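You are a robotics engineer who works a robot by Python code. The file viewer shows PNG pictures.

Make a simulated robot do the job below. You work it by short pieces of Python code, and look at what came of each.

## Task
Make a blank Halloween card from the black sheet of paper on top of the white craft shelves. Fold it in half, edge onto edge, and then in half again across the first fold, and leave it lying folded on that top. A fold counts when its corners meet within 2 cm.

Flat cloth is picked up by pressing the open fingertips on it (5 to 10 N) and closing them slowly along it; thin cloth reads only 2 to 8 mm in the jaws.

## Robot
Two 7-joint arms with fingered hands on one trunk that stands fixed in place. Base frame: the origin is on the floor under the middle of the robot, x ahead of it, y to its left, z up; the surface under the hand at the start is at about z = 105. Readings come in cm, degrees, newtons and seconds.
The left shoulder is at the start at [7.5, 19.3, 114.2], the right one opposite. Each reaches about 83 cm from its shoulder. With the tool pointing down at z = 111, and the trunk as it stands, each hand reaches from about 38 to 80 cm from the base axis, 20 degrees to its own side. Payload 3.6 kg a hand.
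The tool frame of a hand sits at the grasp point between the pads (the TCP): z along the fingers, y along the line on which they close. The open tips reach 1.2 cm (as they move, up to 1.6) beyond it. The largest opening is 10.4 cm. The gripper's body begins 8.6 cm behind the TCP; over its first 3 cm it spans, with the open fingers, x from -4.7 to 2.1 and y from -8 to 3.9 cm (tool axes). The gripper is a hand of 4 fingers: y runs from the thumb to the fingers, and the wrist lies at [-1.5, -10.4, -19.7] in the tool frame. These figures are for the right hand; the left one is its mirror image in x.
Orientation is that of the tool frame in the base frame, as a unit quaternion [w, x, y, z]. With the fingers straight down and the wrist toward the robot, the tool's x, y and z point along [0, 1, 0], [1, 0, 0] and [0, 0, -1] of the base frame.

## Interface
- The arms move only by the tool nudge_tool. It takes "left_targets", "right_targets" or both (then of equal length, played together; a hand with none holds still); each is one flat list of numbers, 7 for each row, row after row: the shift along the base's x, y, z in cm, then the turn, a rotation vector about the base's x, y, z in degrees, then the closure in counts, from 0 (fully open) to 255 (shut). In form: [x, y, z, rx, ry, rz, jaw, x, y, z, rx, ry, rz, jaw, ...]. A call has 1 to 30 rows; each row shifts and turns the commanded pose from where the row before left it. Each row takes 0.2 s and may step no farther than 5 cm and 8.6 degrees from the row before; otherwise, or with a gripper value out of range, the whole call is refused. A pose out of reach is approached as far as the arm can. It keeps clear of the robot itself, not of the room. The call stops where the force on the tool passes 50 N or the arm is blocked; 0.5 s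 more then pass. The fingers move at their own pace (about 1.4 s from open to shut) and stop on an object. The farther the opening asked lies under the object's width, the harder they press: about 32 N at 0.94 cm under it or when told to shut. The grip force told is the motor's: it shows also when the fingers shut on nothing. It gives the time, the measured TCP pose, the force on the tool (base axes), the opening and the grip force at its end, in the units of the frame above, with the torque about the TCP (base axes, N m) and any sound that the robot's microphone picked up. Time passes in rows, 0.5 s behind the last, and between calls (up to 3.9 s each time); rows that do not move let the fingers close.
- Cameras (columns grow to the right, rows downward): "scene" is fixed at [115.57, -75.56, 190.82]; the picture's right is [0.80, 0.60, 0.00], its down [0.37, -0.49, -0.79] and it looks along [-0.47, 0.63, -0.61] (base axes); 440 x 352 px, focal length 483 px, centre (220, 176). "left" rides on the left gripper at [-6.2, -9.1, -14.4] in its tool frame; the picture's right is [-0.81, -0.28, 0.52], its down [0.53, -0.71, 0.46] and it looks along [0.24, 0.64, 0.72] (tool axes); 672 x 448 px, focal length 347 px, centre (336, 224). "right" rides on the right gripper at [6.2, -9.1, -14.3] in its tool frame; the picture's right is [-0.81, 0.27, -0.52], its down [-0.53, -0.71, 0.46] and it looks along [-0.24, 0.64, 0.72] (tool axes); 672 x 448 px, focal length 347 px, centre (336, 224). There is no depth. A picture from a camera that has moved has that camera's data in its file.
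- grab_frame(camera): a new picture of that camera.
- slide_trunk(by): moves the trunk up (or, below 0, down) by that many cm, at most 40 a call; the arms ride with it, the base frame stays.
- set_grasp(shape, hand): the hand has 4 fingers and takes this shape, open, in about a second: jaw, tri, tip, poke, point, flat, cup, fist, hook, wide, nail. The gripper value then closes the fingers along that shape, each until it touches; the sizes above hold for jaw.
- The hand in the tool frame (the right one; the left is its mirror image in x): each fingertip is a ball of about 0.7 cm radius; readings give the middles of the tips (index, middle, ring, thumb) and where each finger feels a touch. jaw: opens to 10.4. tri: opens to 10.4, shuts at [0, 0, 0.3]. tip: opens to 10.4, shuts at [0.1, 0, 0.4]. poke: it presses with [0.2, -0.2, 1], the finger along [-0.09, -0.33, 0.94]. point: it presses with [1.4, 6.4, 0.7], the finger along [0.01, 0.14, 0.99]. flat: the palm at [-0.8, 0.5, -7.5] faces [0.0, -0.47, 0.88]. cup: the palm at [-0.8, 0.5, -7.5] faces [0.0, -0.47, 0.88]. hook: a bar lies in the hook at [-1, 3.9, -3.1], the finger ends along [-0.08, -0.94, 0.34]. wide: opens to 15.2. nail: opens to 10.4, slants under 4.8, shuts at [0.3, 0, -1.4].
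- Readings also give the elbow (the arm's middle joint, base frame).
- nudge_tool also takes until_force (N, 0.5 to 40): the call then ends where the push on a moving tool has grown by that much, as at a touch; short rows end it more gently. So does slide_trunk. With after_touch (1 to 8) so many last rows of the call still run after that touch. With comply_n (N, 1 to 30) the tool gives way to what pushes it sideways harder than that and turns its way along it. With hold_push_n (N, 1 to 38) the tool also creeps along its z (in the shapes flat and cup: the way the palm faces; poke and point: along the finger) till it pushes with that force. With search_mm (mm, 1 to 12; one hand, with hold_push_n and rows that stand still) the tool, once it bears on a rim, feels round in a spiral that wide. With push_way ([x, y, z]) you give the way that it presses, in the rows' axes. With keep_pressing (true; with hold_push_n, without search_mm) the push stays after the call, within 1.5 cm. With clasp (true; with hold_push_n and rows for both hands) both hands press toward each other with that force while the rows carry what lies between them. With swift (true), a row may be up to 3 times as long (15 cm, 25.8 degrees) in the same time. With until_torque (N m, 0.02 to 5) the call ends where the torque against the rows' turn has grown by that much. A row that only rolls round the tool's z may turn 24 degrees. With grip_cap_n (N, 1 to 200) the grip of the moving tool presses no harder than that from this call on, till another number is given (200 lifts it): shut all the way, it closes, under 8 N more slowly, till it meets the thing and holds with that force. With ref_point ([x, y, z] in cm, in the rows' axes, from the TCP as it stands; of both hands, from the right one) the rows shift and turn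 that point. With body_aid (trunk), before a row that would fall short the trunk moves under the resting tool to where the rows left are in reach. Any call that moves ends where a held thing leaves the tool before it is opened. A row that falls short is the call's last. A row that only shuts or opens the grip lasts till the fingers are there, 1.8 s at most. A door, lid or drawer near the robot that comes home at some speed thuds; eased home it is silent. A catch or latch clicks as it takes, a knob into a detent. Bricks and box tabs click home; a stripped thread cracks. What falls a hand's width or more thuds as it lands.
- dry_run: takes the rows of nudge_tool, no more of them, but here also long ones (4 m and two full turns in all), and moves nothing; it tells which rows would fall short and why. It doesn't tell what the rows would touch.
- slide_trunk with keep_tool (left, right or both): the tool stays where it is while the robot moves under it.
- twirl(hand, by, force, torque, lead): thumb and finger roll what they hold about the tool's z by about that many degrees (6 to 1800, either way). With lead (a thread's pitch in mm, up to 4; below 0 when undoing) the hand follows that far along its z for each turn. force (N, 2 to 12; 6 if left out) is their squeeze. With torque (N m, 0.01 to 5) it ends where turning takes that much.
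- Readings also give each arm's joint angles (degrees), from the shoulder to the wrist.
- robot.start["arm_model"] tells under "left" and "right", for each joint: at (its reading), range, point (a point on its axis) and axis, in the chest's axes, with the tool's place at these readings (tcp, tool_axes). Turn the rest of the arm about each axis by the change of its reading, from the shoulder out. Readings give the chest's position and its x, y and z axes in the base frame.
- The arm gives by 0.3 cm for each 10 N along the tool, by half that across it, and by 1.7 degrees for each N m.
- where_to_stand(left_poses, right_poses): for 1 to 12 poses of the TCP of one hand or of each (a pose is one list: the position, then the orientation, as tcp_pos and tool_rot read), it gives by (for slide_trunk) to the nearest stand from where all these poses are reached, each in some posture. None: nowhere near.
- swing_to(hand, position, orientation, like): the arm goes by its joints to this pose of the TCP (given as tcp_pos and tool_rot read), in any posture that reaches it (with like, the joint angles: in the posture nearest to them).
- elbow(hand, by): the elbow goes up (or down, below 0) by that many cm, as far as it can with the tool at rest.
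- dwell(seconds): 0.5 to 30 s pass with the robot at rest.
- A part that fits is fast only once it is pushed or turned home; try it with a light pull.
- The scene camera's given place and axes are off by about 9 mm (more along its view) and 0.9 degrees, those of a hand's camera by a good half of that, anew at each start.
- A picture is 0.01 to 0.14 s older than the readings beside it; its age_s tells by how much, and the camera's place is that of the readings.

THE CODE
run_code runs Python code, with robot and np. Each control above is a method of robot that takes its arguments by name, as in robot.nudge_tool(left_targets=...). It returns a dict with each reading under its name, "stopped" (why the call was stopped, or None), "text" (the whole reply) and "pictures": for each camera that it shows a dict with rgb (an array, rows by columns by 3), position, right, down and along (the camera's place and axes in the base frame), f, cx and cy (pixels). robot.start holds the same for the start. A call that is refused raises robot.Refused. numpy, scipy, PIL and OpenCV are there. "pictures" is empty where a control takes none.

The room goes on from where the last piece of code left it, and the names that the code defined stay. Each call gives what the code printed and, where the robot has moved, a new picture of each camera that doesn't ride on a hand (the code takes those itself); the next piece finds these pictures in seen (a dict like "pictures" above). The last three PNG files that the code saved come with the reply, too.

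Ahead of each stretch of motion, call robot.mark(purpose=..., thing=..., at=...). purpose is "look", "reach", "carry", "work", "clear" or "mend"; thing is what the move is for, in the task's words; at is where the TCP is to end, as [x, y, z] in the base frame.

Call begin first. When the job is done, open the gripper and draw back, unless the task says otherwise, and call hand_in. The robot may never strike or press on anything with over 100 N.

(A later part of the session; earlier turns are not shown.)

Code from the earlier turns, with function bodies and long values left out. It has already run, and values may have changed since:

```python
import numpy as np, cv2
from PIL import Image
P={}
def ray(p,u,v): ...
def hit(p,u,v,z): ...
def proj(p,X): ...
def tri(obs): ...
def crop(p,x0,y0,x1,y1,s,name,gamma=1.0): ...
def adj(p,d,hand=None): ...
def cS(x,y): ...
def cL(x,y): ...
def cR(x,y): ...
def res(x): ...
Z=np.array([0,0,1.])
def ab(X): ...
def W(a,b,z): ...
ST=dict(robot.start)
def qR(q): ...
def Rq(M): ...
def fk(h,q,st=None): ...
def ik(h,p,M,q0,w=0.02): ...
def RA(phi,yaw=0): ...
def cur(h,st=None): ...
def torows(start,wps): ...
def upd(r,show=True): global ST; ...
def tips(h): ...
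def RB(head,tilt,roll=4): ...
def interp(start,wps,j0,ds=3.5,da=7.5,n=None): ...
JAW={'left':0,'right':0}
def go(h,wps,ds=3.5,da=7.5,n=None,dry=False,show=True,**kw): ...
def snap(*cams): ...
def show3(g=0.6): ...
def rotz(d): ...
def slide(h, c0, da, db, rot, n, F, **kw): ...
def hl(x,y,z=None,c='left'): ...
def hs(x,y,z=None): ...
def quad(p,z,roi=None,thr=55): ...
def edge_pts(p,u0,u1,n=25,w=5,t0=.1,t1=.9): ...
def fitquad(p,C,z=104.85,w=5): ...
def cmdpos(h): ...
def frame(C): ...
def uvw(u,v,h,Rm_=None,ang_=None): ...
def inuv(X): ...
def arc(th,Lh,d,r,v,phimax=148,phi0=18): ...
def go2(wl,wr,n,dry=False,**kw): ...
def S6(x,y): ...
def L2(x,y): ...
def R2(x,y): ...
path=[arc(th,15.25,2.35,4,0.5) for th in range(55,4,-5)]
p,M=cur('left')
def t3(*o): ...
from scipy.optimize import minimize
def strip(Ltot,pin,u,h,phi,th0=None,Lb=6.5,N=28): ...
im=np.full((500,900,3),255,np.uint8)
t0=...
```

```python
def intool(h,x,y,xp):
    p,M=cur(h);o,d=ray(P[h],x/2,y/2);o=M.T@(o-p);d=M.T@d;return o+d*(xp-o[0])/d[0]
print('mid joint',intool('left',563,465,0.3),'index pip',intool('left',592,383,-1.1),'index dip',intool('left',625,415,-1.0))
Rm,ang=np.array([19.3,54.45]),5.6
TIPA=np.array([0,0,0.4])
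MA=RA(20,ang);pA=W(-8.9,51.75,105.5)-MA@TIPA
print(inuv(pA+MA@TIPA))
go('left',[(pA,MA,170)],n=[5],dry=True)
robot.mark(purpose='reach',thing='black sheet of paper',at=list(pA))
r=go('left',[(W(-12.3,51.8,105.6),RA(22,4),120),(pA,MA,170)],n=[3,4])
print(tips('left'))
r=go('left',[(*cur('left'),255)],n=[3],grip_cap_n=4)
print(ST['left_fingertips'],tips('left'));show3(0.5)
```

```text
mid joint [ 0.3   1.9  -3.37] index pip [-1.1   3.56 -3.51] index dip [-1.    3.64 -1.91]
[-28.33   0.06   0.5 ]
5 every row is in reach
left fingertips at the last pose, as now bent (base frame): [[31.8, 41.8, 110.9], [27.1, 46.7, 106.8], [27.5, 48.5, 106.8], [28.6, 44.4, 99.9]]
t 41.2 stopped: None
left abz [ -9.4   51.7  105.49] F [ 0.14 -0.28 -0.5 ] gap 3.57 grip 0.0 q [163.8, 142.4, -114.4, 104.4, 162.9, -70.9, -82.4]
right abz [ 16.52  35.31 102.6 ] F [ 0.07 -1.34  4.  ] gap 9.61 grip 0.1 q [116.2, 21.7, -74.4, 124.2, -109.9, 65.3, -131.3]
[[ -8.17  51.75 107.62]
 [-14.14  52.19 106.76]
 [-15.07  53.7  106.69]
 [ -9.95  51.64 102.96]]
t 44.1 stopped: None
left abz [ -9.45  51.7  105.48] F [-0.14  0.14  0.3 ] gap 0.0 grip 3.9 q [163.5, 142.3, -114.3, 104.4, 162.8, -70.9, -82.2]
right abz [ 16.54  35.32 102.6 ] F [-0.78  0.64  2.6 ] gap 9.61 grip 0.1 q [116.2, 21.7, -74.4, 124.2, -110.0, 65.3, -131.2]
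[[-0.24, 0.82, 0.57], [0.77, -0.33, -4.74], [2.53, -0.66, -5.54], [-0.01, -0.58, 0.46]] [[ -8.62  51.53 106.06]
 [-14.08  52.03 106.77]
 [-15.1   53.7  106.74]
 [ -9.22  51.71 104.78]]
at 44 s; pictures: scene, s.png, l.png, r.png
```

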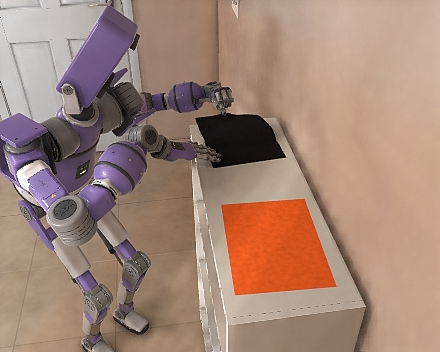

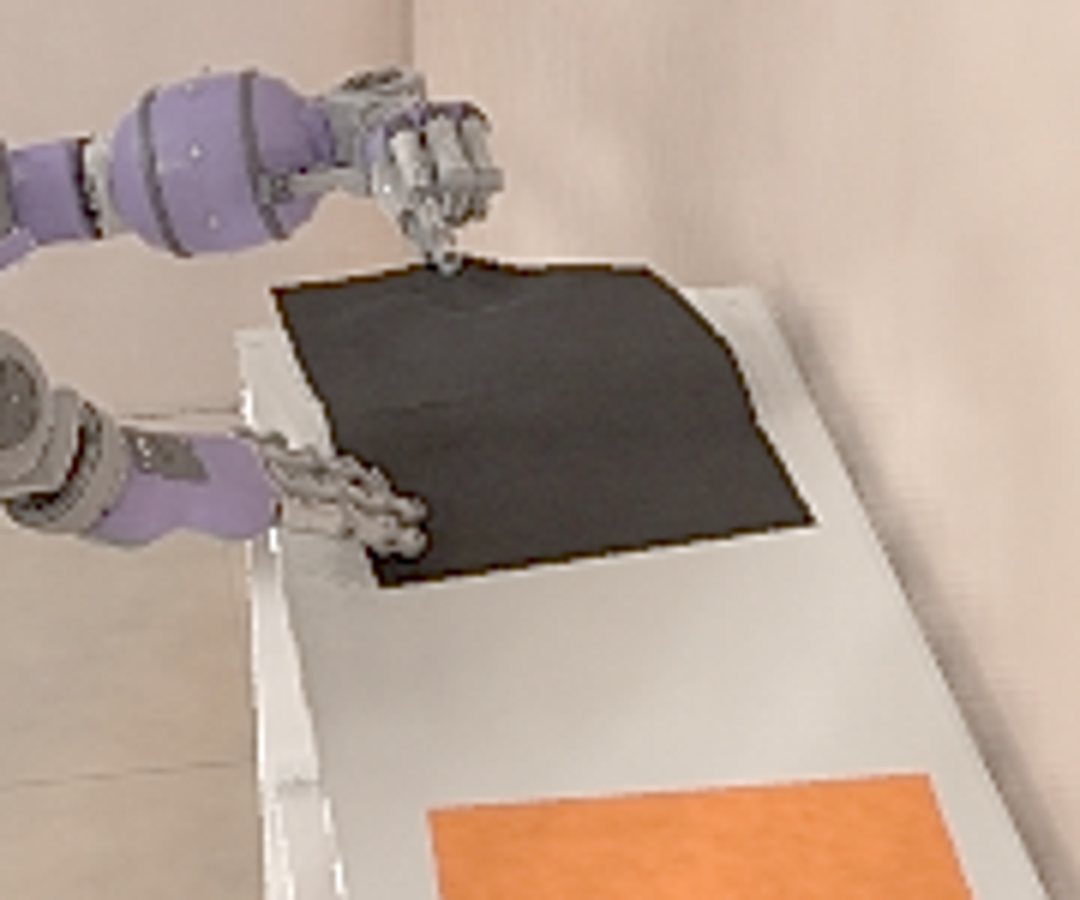

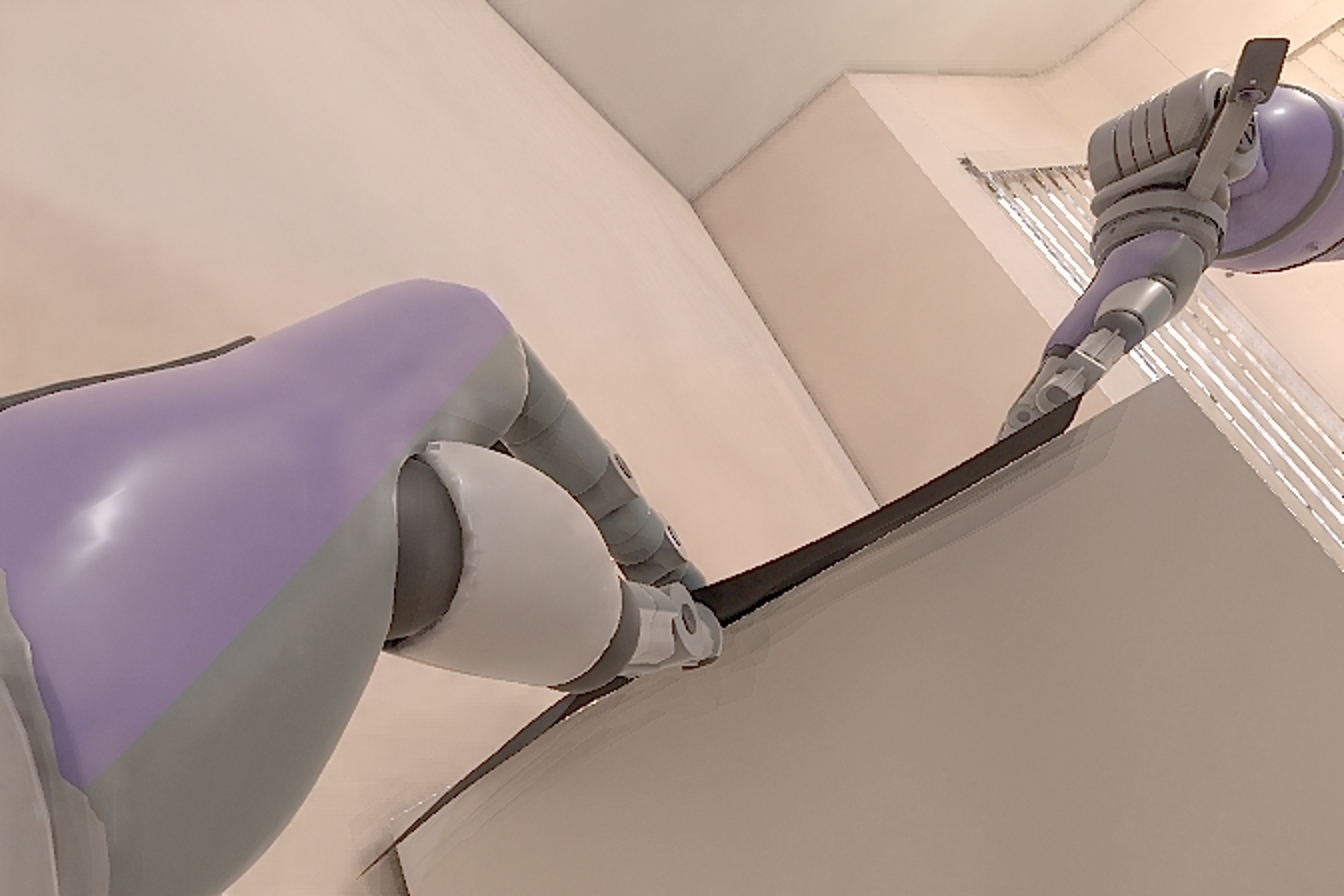

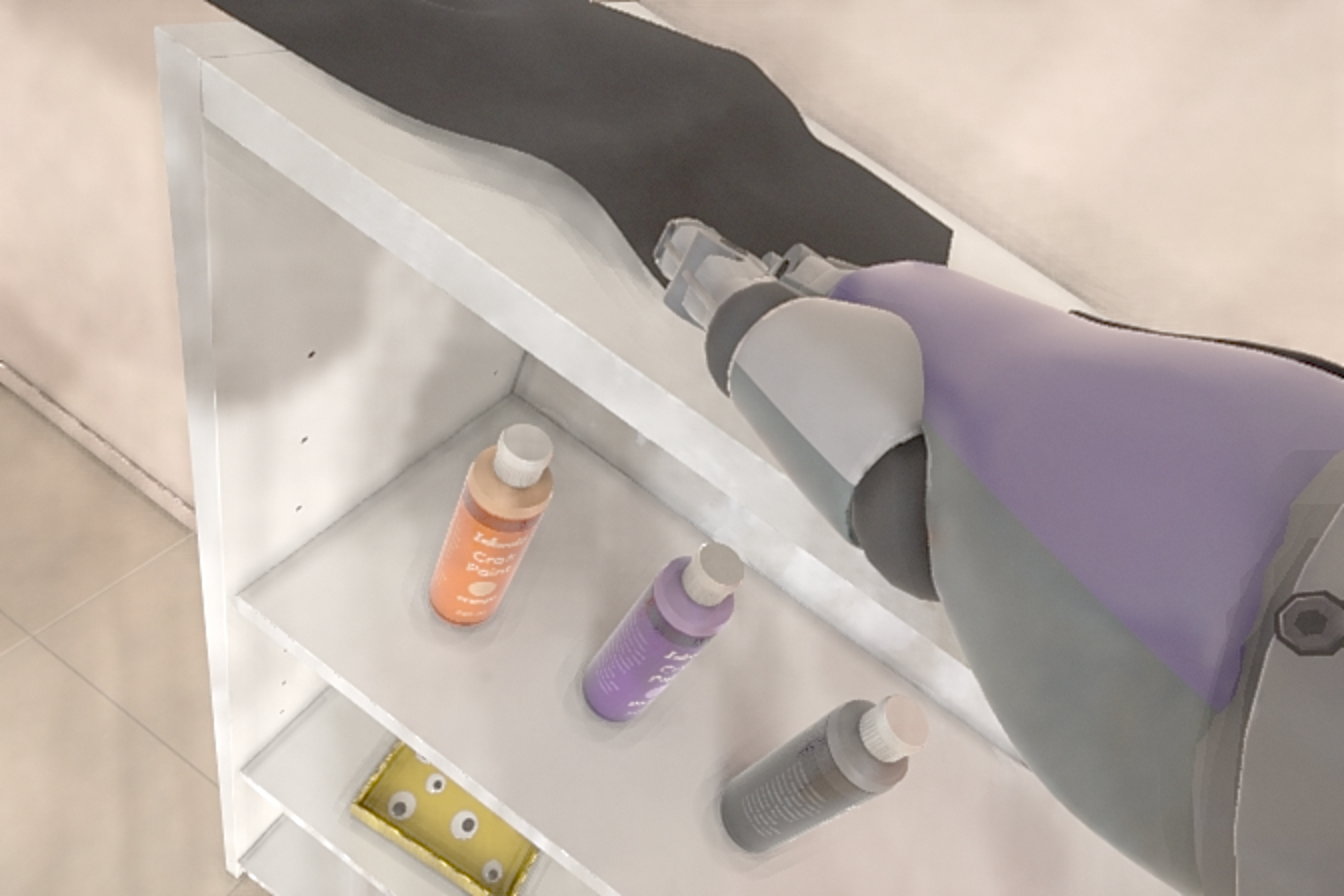

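```python
from scipy.interpolate import PchipInterpolator
TIPA=np.array([-0.1,0.1,0.5])
def curve(keys,n,v=0.0):
    K=np.array(keys,float);s=np.r_[0,np.cumsum(np.hypot(np.hypot(*np.diff(K[:,:2],axis=0).T),np.diff(K[:,2])*0.25))]
    f=PchipInterpolator(s,K);out=[]
    for t in np.linspace(0,s[-1],n+1)[1:]:
        u,h,ph=f(t);M=RA(ph,ang);out.append((uvw(u,v,h)-M@TIPA,M,255))
    return out
p,M=cur('left');print(inuv(p+M@TIPA))
path=curve([(-28.3,0.4,20),(-27.9,3.5,28),(-26.3,7.5,44),(-22,13,72),(-16.5,15.7,102)],20)
robot.mark(purpose='work',thing='black sheet of paper',at=list(path[-1][0]))
r=go('left',path,n=[1]*len(path))
print(ST['left_fingertips']);show3(0.5)
```

```text
[-28.38  -0.04   0.4 ]
t 48.9 stopped: None
left abz [  2.98  53.   121.4 ] F [-0.71 -1.13 -0.2 ] gap 0.0 grip 3.9 q [138.1, 69.7, -56.0, 93.7, 107.4, -115.3, -4.6]
right abz [ 16.54  35.31 102.61] F [ 1.34 -1.63  3.4 ] gap 9.61 grip 0.1 q [115.7, 21.8, -74.8, 124.3, -110.5, 65.0, -131.2]
[[-0.24, 0.51, 0.5], [0.86, -0.25, -5.45], [2.48, -0.62, -6.22], [0.04, -0.68, 0.47]]
at 49 s; pictures: scene, s.png, l.png, r.png
```

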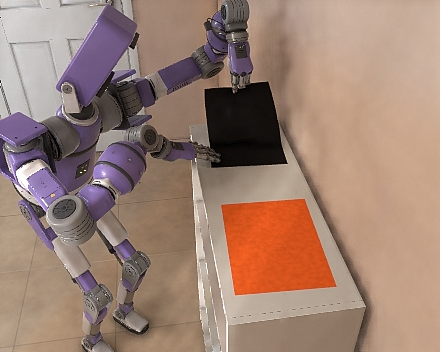

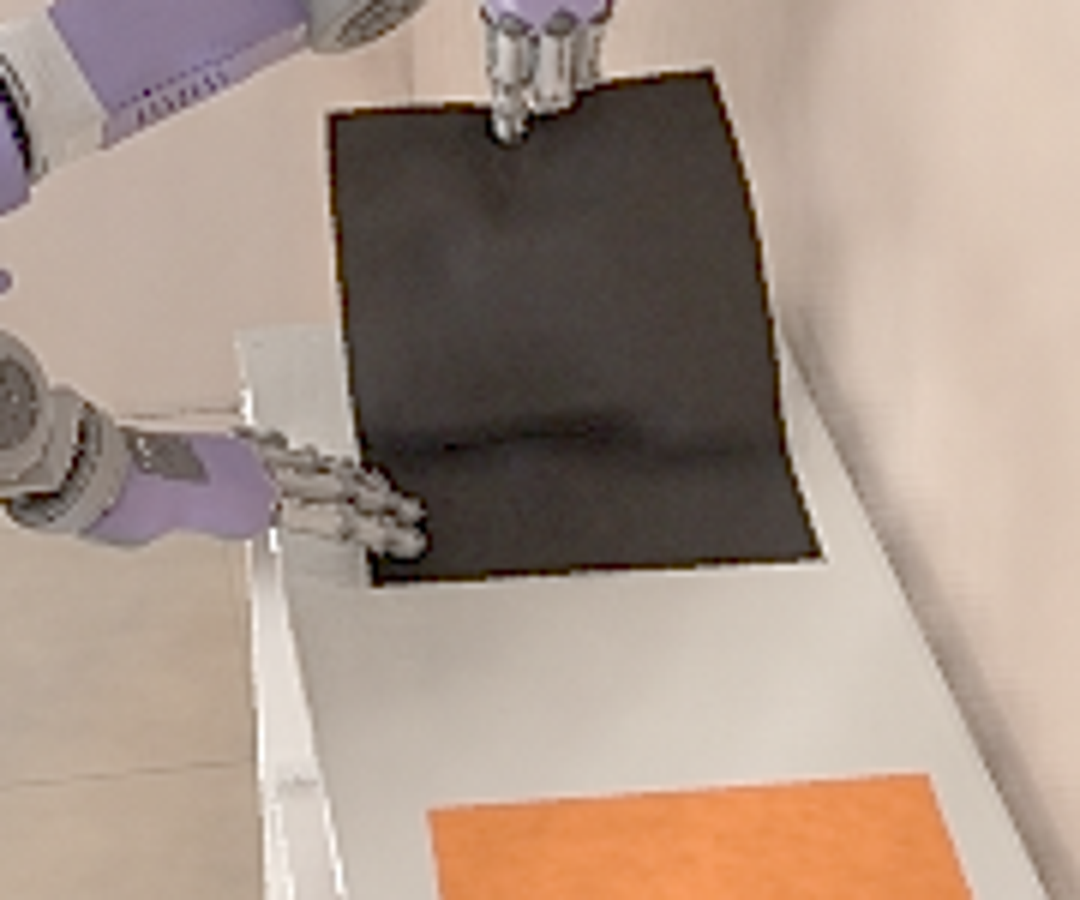

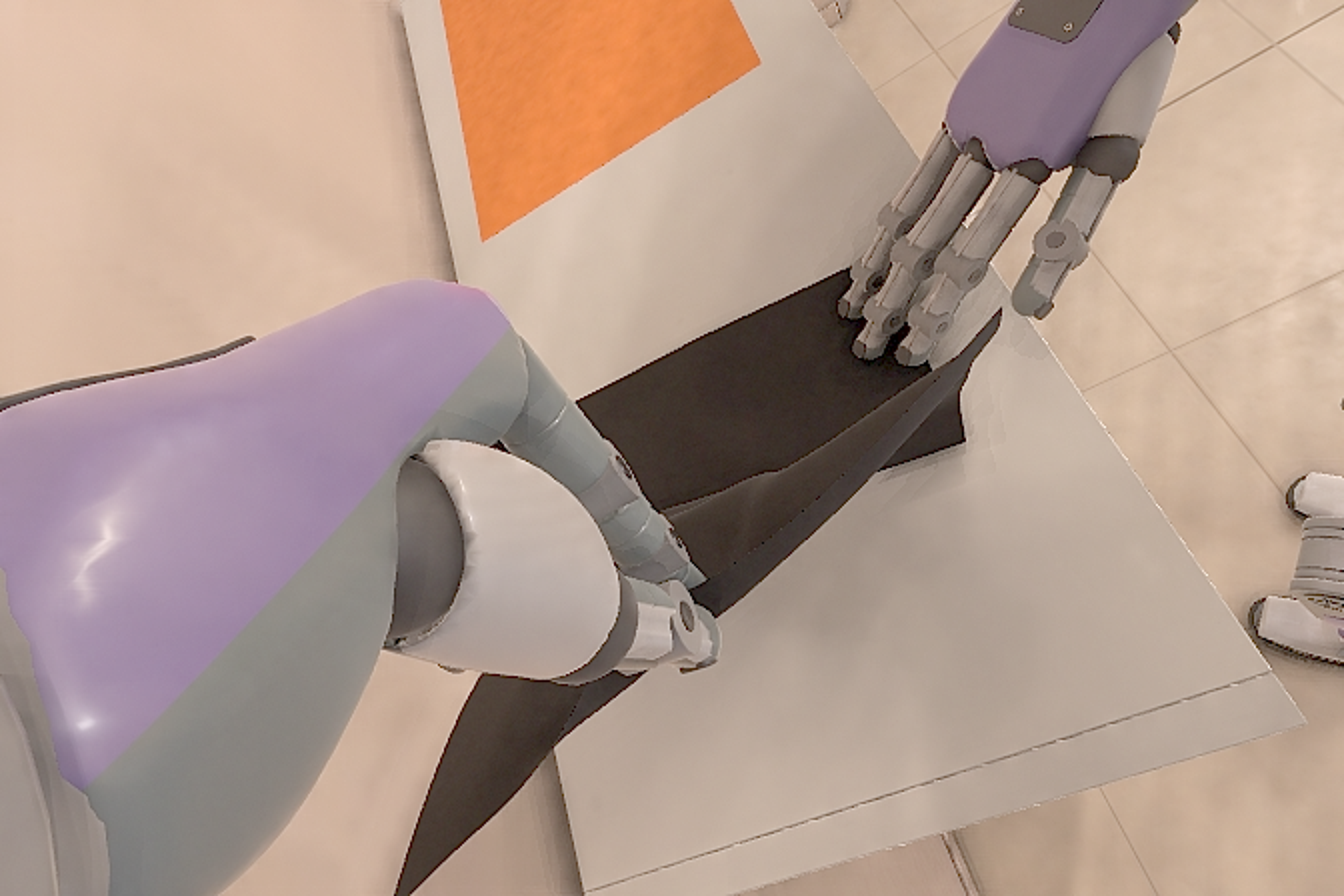

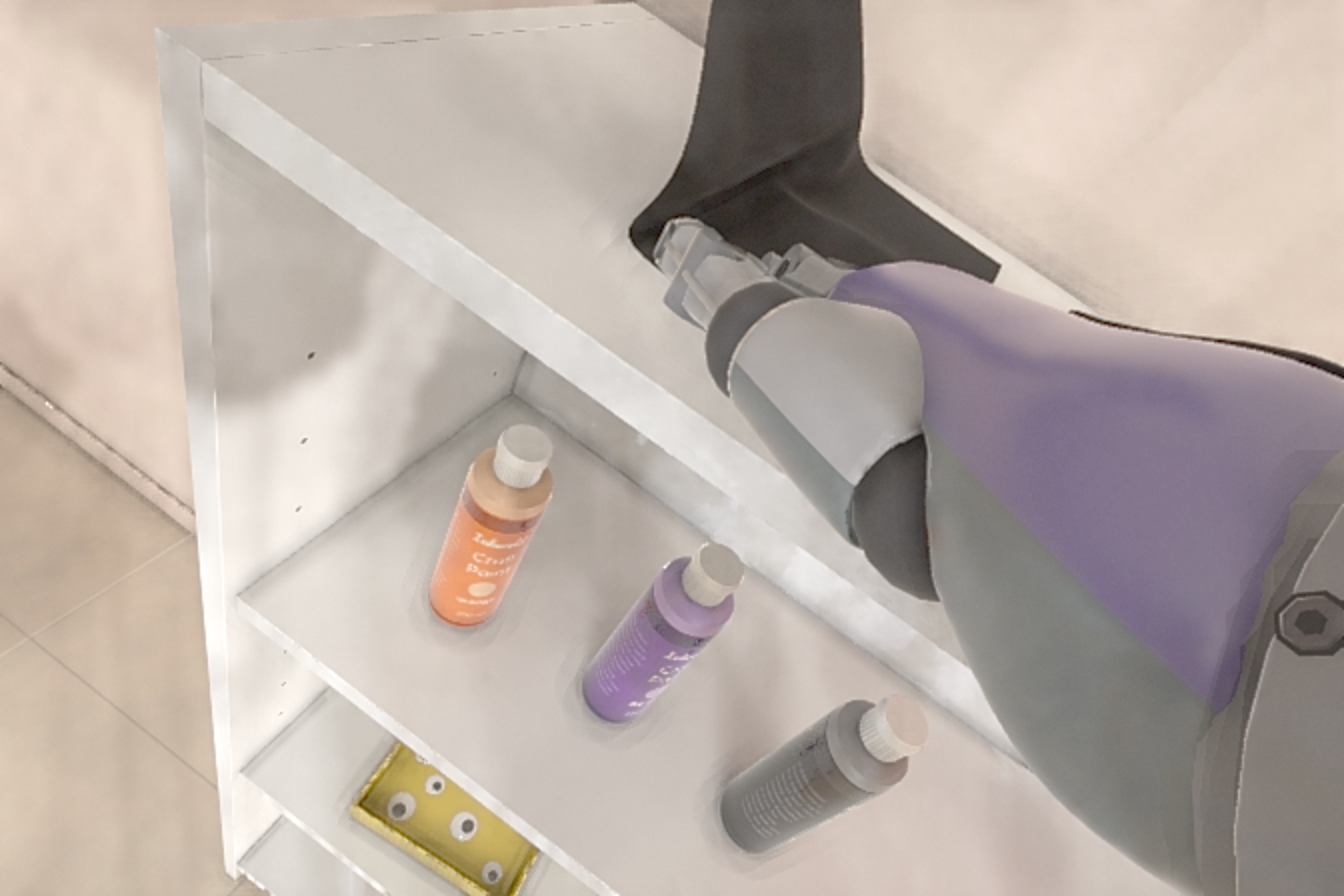

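```python
NR=hs(372,588);FR=hs(825,559);print(NR,FR)
Rm,ang=frame(np.array([NR[:2],FR[:2],FR[:2],NR[:2]]));print(Rm,ang)
def t3(*o):
    X,e=tri(list(o));return inuv(X),e
print('pinch',inuv(cur('left')[0]+cur('left')[1]@TIPA),'B',[inuv(W(*t)) for t in tips('right')[:3]])
print('NL',t3(S6(328,115),L2(1002,310)))
print('near hinge',t3(R2(630,235),L2(965,442)))
print('near mountain',t3(R2(685,165),L2(960,395)))
print('far hinge',t3(R2(862,160),S6(787,455)))
print('mid',t3(R2(775,185),S6(600,420)))
print('FL on line',[inuv(hit(P['scene'],150+712/6,70+68/6,z)) for z in (120,121,122,123)])
crop(P['right'],280,0,540,160,4,'r.png',0.4);crop(P['left'],190,120,540,448,3,'l.png',0.4);crop(P['scene'],190,70,300,180,10,'s.png',0.45)
```

```text
[ 20.28  42.61 104.8 ] [ 21.45  65.43 104.8 ]
[20.87 54.02] -2.955529930402173
pinch [-17.8   -2.03  15.89] B [array([ -6.78, -10.35,   1.55]), array([-5.14, -8.68,  0.66]), array([-2.66, -8.79,  0.75])]
NL (array([-15.36, -11.69,  17.92]), [array([1.1, 0.1]), array([ 8.3, -3.4])])
near hinge (array([-11.61, -10.39,   0.  ]), [array([-3.2, -0.5]), array([-2.1, -1.5])])
near mountain (array([-10.71, -10.88,   3.29]), [array([-3.6, -0.5]), array([-2.2, -1.7])])
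far hinge (array([-8.89, 11.24,  0.29]), [array([-0.1,  1.2]), array([ 0. , -0.4])])
mid (array([-10.87,   1.47,   0.75]), [array([ 0.6, -9.8]), array([-0.4,  2.6])])
FL on line [array([-24.19,   9.17,  15.  ]), array([-22.22,   8.76,  16.  ]), array([-20.24,   8.35,  17.  ]), array([-18.27,   7.95,  18.  ])]
at 49 s; pictures: r.png, l.png, s.png
```

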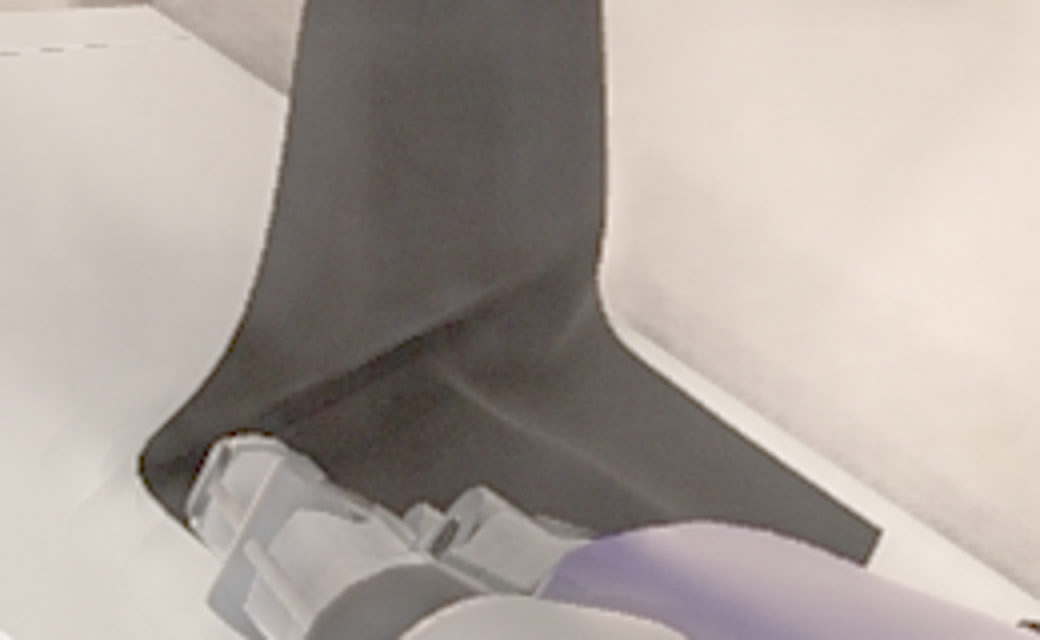

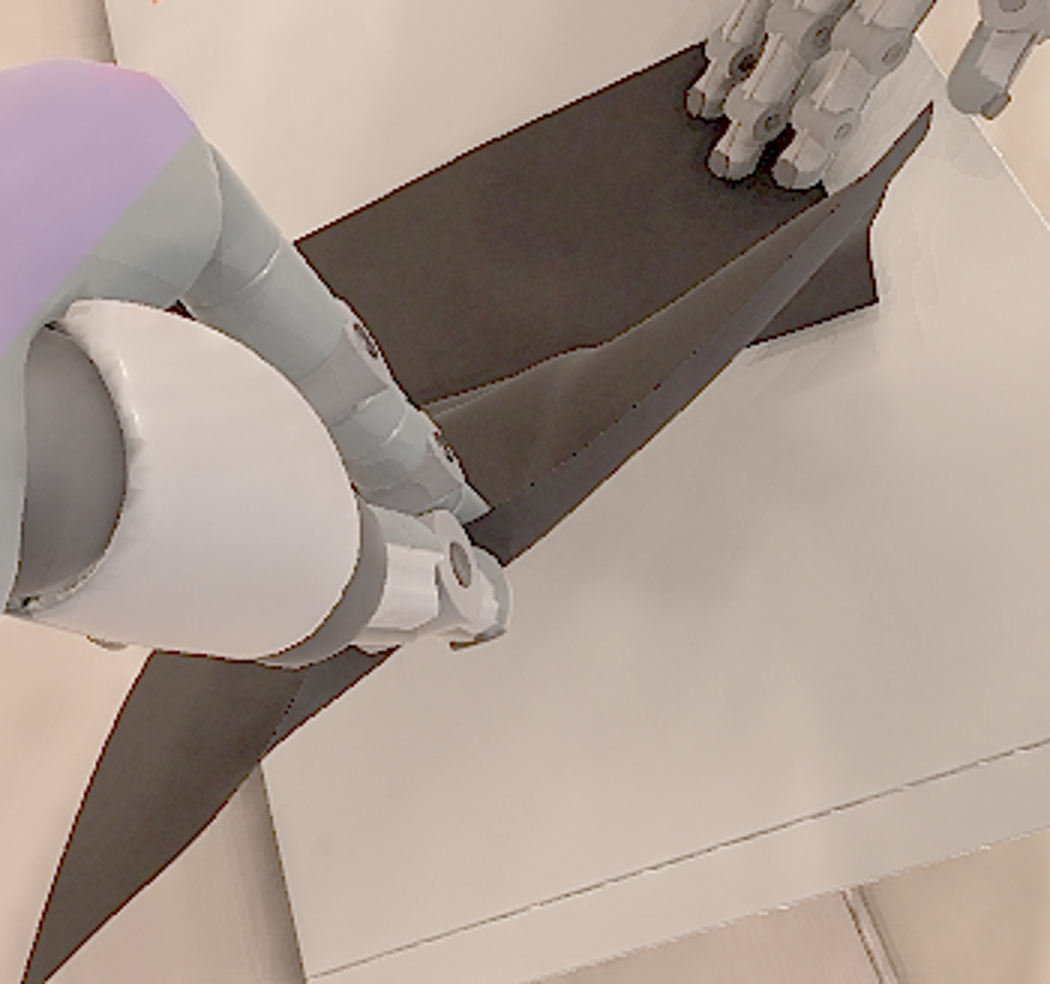

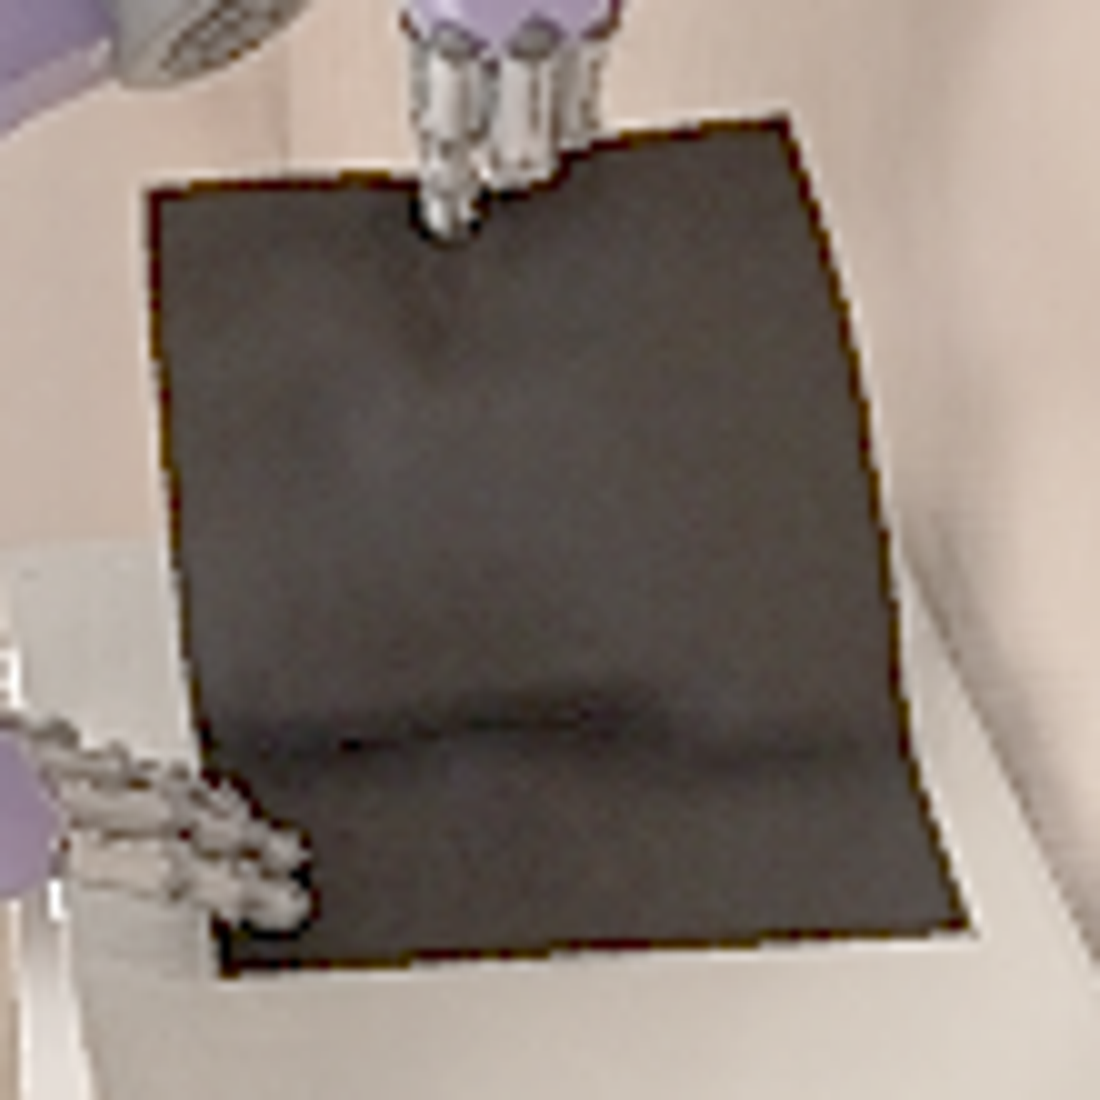

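```python
print(ST['right_fingertips'])
FT=np.array(ST['right_fingertips'])
def poseB(u,v,h,head,tilt,roll,k=0):
    M=RB(head+ang,tilt,roll);return uvw(u,v,h)-M@FT[k],M
for head,tilt,roll in [(20,10,-6),(20,8,-4),(15,10,-6),(25,10,-6)]:
    p,M=poseB(-13.6,4,0.7,head,tilt,roll)
    print(head,tilt,roll,[inuv(p+M@t) for t in FT],'cam',ab(p+M@[6.2,-9.1,-14.3]),'wrist',ab(p+M@[-1.5,-10.4,-19.7]))
    wl=curve([(-17.8,15.9,102),(-22.5,12,72),(-27.3,5,38)],6)
    wr=[(*cur('right'),0)]*6+[(p+3*Z,M,0),(p,M,0)]
    wl+=wl[-1:]*2
    w2=curve([(-27.3,5,38),(-24.3,9.6,60),(-15.5,13.4,100),(-10,12.3,125),(-5,9,140)],8);wl+=w2;wr+=wr[-1:]*8
    print(robot.dry_run(left_targets=torows(cur('left'),wl),right_targets=torows(cur('right'),wr))['text'][:400])
```

```text
[[1.22, 9.63, -2.53], [-0.99, 10.62, -1.86], [-3.26, 9.81, -2.45], [4.14, 5.6, -4.74]]
20 10 -6 [array([-13.6,   4. ,   0.7]), array([-11.89,   5.84,   0.6 ]), array([-9.48,  5.71,  1.15]), array([-14.87,  -1.27,   1.25])] cam [  8.5   36.59 110.56] wrist [ 16.2   35.91 116.07]
every row is in reach
left fingertips at the last pose, as now bent (base frame): [[49.8, 26.8, 113.6], [53.2, 24.5, 118.2], [54.7, 25.3, 118.8], [49.4, 27.6, 114.6]]
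right fingertips at the last pose, as now bent (base frame): [[46.9, 36.2, 105.4], [49.5, 36.1, 105.5], [51.0, 34.3, 105.9], [42.2, 33.6, 106.0]]
20 8 -4 [array([-13.6,   4. ,   0.7]), array([-11.91,   5.85,   0.56]), array([-9.47,  5.71,  1.  ]), array([-14.83,  -1.28,   1.19])] cam [  8.77  36.49 110.  ] wrist [ 16.7   35.71 115.15]
every row is in reach
left fingertips at the last pose, as now bent (base frame): [[49.8, 26.8, 113.6], [53.2, 24.5, 118.2], [54.7, 25.3, 118.8], [49.4, 27.6, 114.6]]
right fingertips at the last pose, as now bent (base frame): [[46.9, 36.2, 105.4], [49.5, 36.1, 105.5], [51.0, 34.3, 105.7], [42.2, 33.6, 106.0]]
15 10 -6 [array([-13.6,   4. ,   0.7]), array([-11.74,   5.69,   0.6 ]), array([-9.34,  5.34,  1.15]), array([-15.32,  -1.14,   1.25])] cam [  6.57  36.58 110.56] wrist [ 14.18  35.24 116.07]
every row is in reach
left fingertips at the last pose, as now bent (base frame): [[49.8, 26.8, 113.6], [53.2, 24.5, 118.2], [54.7, 25.3, 118.8], [49.4, 27.6, 114.6]]
right fingertips at the last pose, as now bent (base frame): [[47.0, 36.2, 105.4], [49.5, 35.8, 105.5], [50.8, 33.9, 105.9], [42.0, 34.0, 106.0]]
25 10 -6 [array([-13.6,   4. ,   0.7]), array([-12.06,   5.98,   0.6 ]), array([-9.64,  6.06,  1.15]), array([-14.4 ,  -1.36,   1.25])] cam [ 10.43  36.76 110.56] wrist [ 18.16  36.76 116.07]
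every row is in reach
left fingertips at the last pose, as now bent (base frame): [[49.8, 26.8, 113.6], [53.2, 24.5, 118.2], [54.7, 25.3, 118.8], [49.4, 27.6, 114.6]]
right fingertips at the last pose, as now bent (base frame): [[46.9, 36.2, 105.4], [49.5, 36.3, 105.5], [51.2, 34.6, 105.9], [42.5, 33.2, 106.0]]
at 49 s; pictures: scene
```

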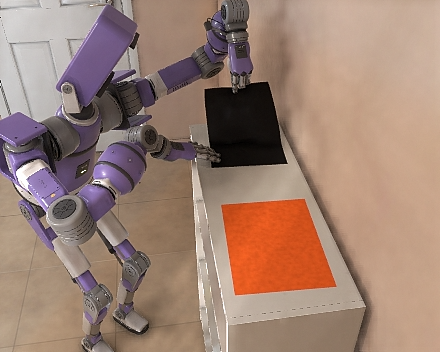

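```python
Rm,ang=np.array([20.3,54.1]),0.5
print(inuv(cur('left')[0]+cur('left')[1]@TIPA))
path=curve([(-17.3,15.9,102),(-22.8,12.3,72),(-27.6,5,38)],13,v=-0.6)
robot.mark(purpose='mend',thing='black sheet of paper',at=list(path[-1][0]))
r=go('left',path,n=[1]*len(path))
print(ST['left_fingertips']);show3(0.5)
```

```text
[-17.32  -1.04  15.89]
t 52.5 stopped: None
left abz [ -7.51  53.32 110.2 ] F [ 0.42 -0.14 -0.1 ] gap 0.0 grip 3.8 q [150.7, 126.9, -99.8, 104.4, 157.1, -69.0, -69.5]
right abz [ 16.69  35.36 102.41] F [0.78 0.21 4.  ] gap 9.61 grip 0.0 q [116.4, 21.7, -74.6, 124.2, -109.9, 65.1, -131.2]
[[-0.2, 0.48, 0.34], [0.79, -0.42, -5.48], [2.48, -0.62, -6.22], [0.13, -0.67, 0.46]]
at 53 s; pictures: scene, s.png, l.png, r.png
```

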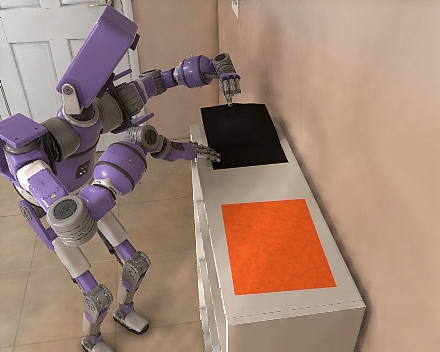

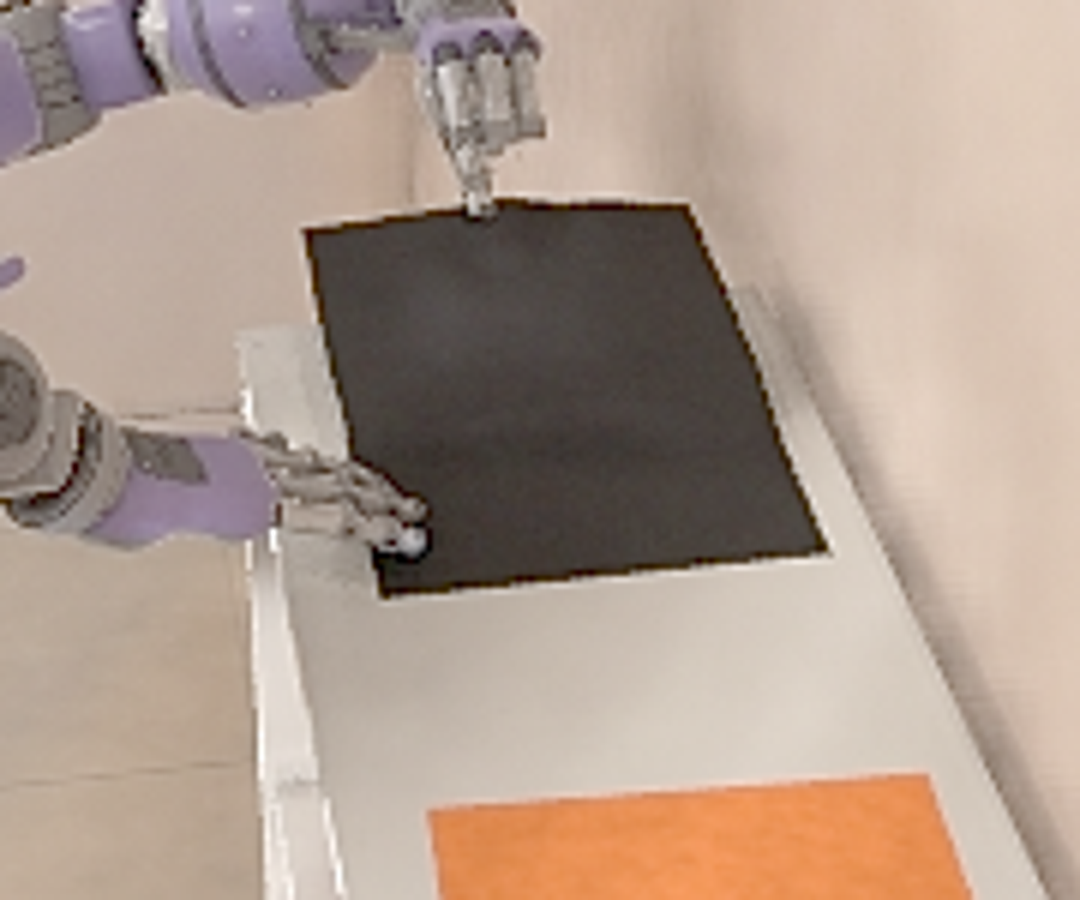

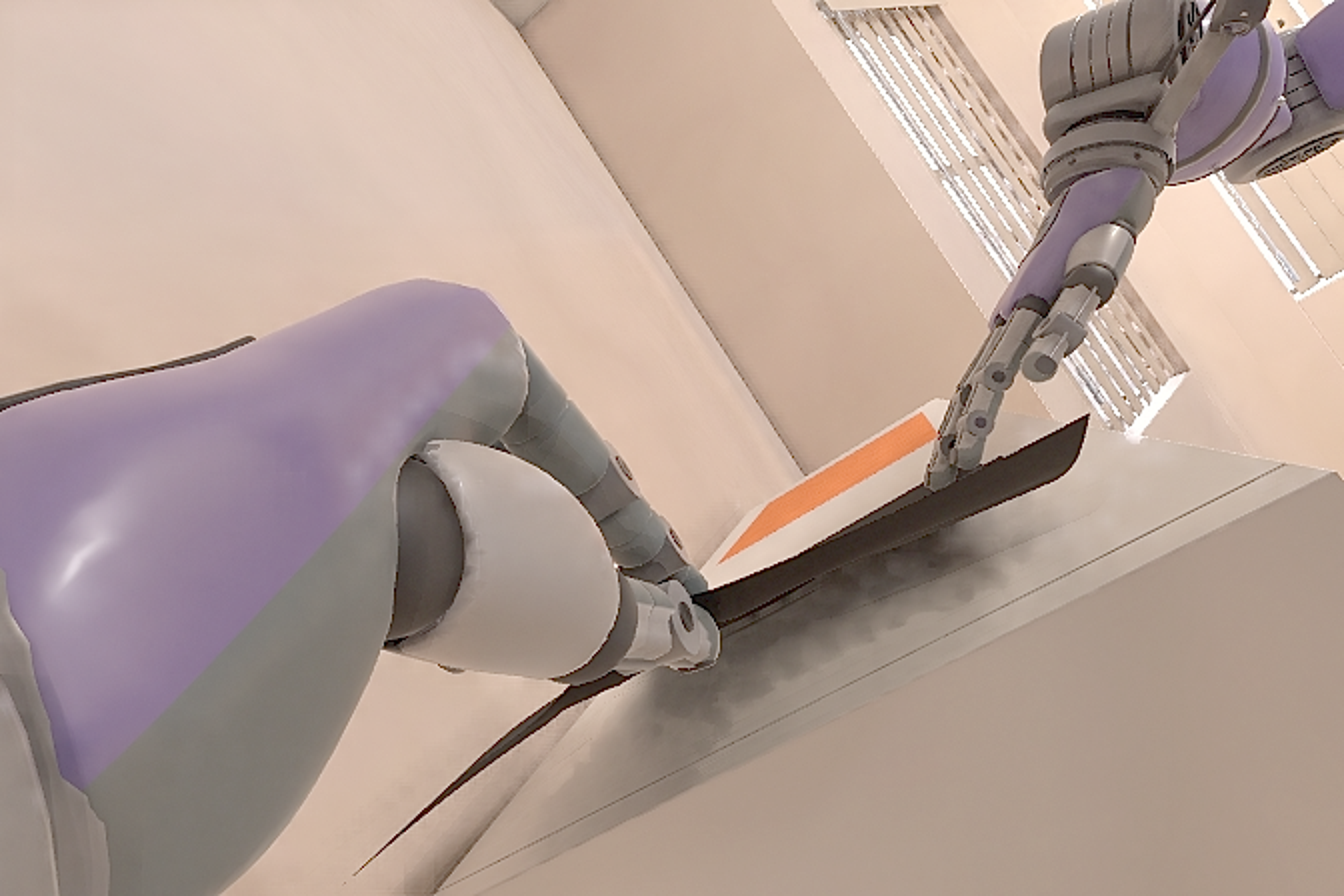

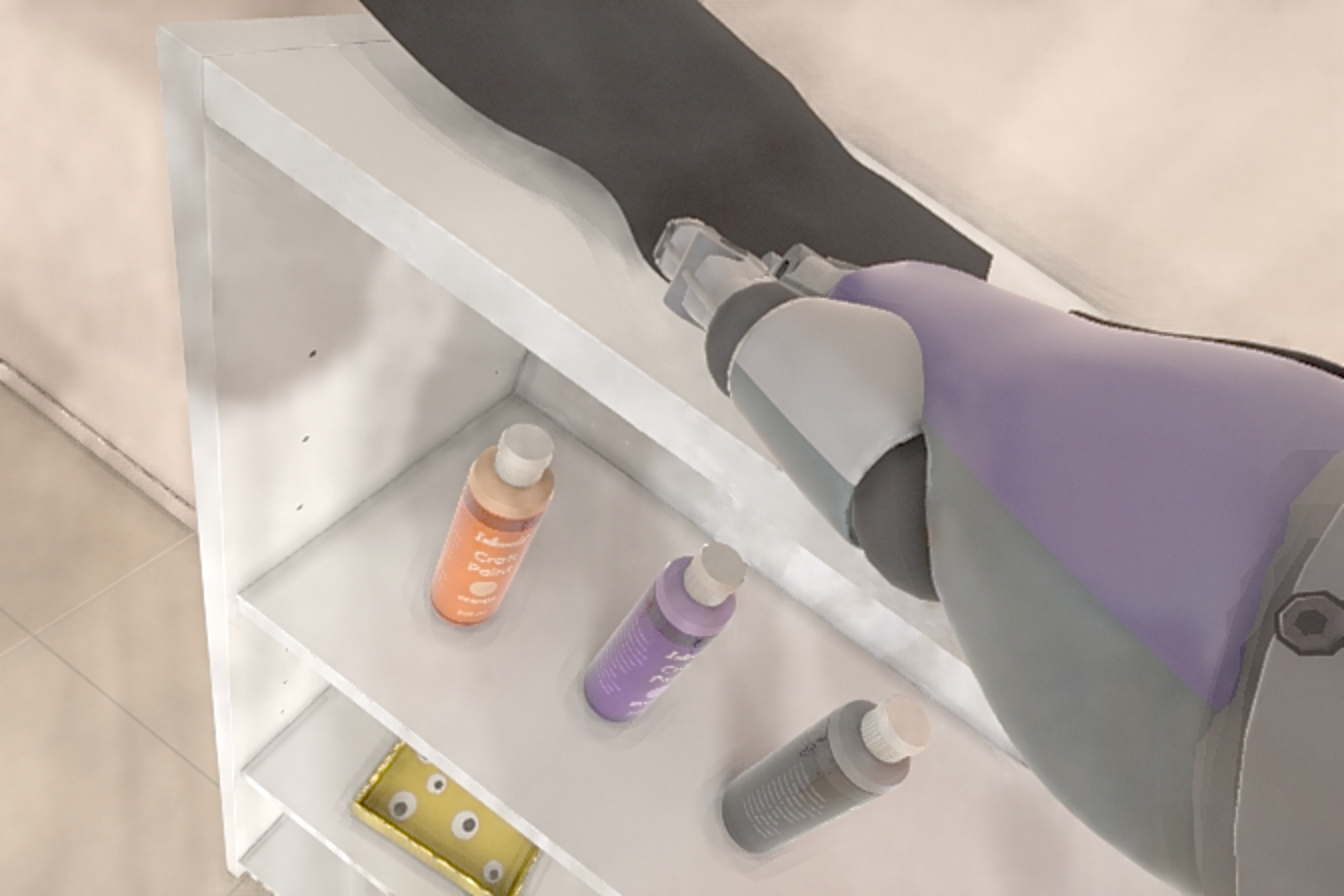

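```python
NR=hs(382,599);FR=hs(831,552);print(NR,FR)
Rm,ang=frame(np.array([NR[:2],FR[:2],FR[:2],NR[:2]]));print(Rm,ang)
print('pinch',inuv(cur('left')[0]+cur('left')[1]@TIPA))
print('NL',t3(S6(303,229),L2(1089,413)));print('FL',t3(S6(689,203),L2(354,878)))
crop(P['scene'],205,85,255,120,24,'s.png',0.5);crop(P['left'],280,250,440,370,8,'l.png',0.4)
```

```text
[ 21.26  42.97 104.8 ] [ 20.92  65.88 104.8 ]
[21.09 54.43] 0.8440426996679278
pinch [-28.16  -0.79   4.97]
NL (array([-29.83, -10.95,   3.84]), [array([1. , 0.2]), array([ 8.2, -5.9])])
FL (array([-30.21,  11.15,   2.96]), [array([-0.3,  0.6]), array([-4.1, -1.3])])
at 53 s; pictures: s.png, l.png
```

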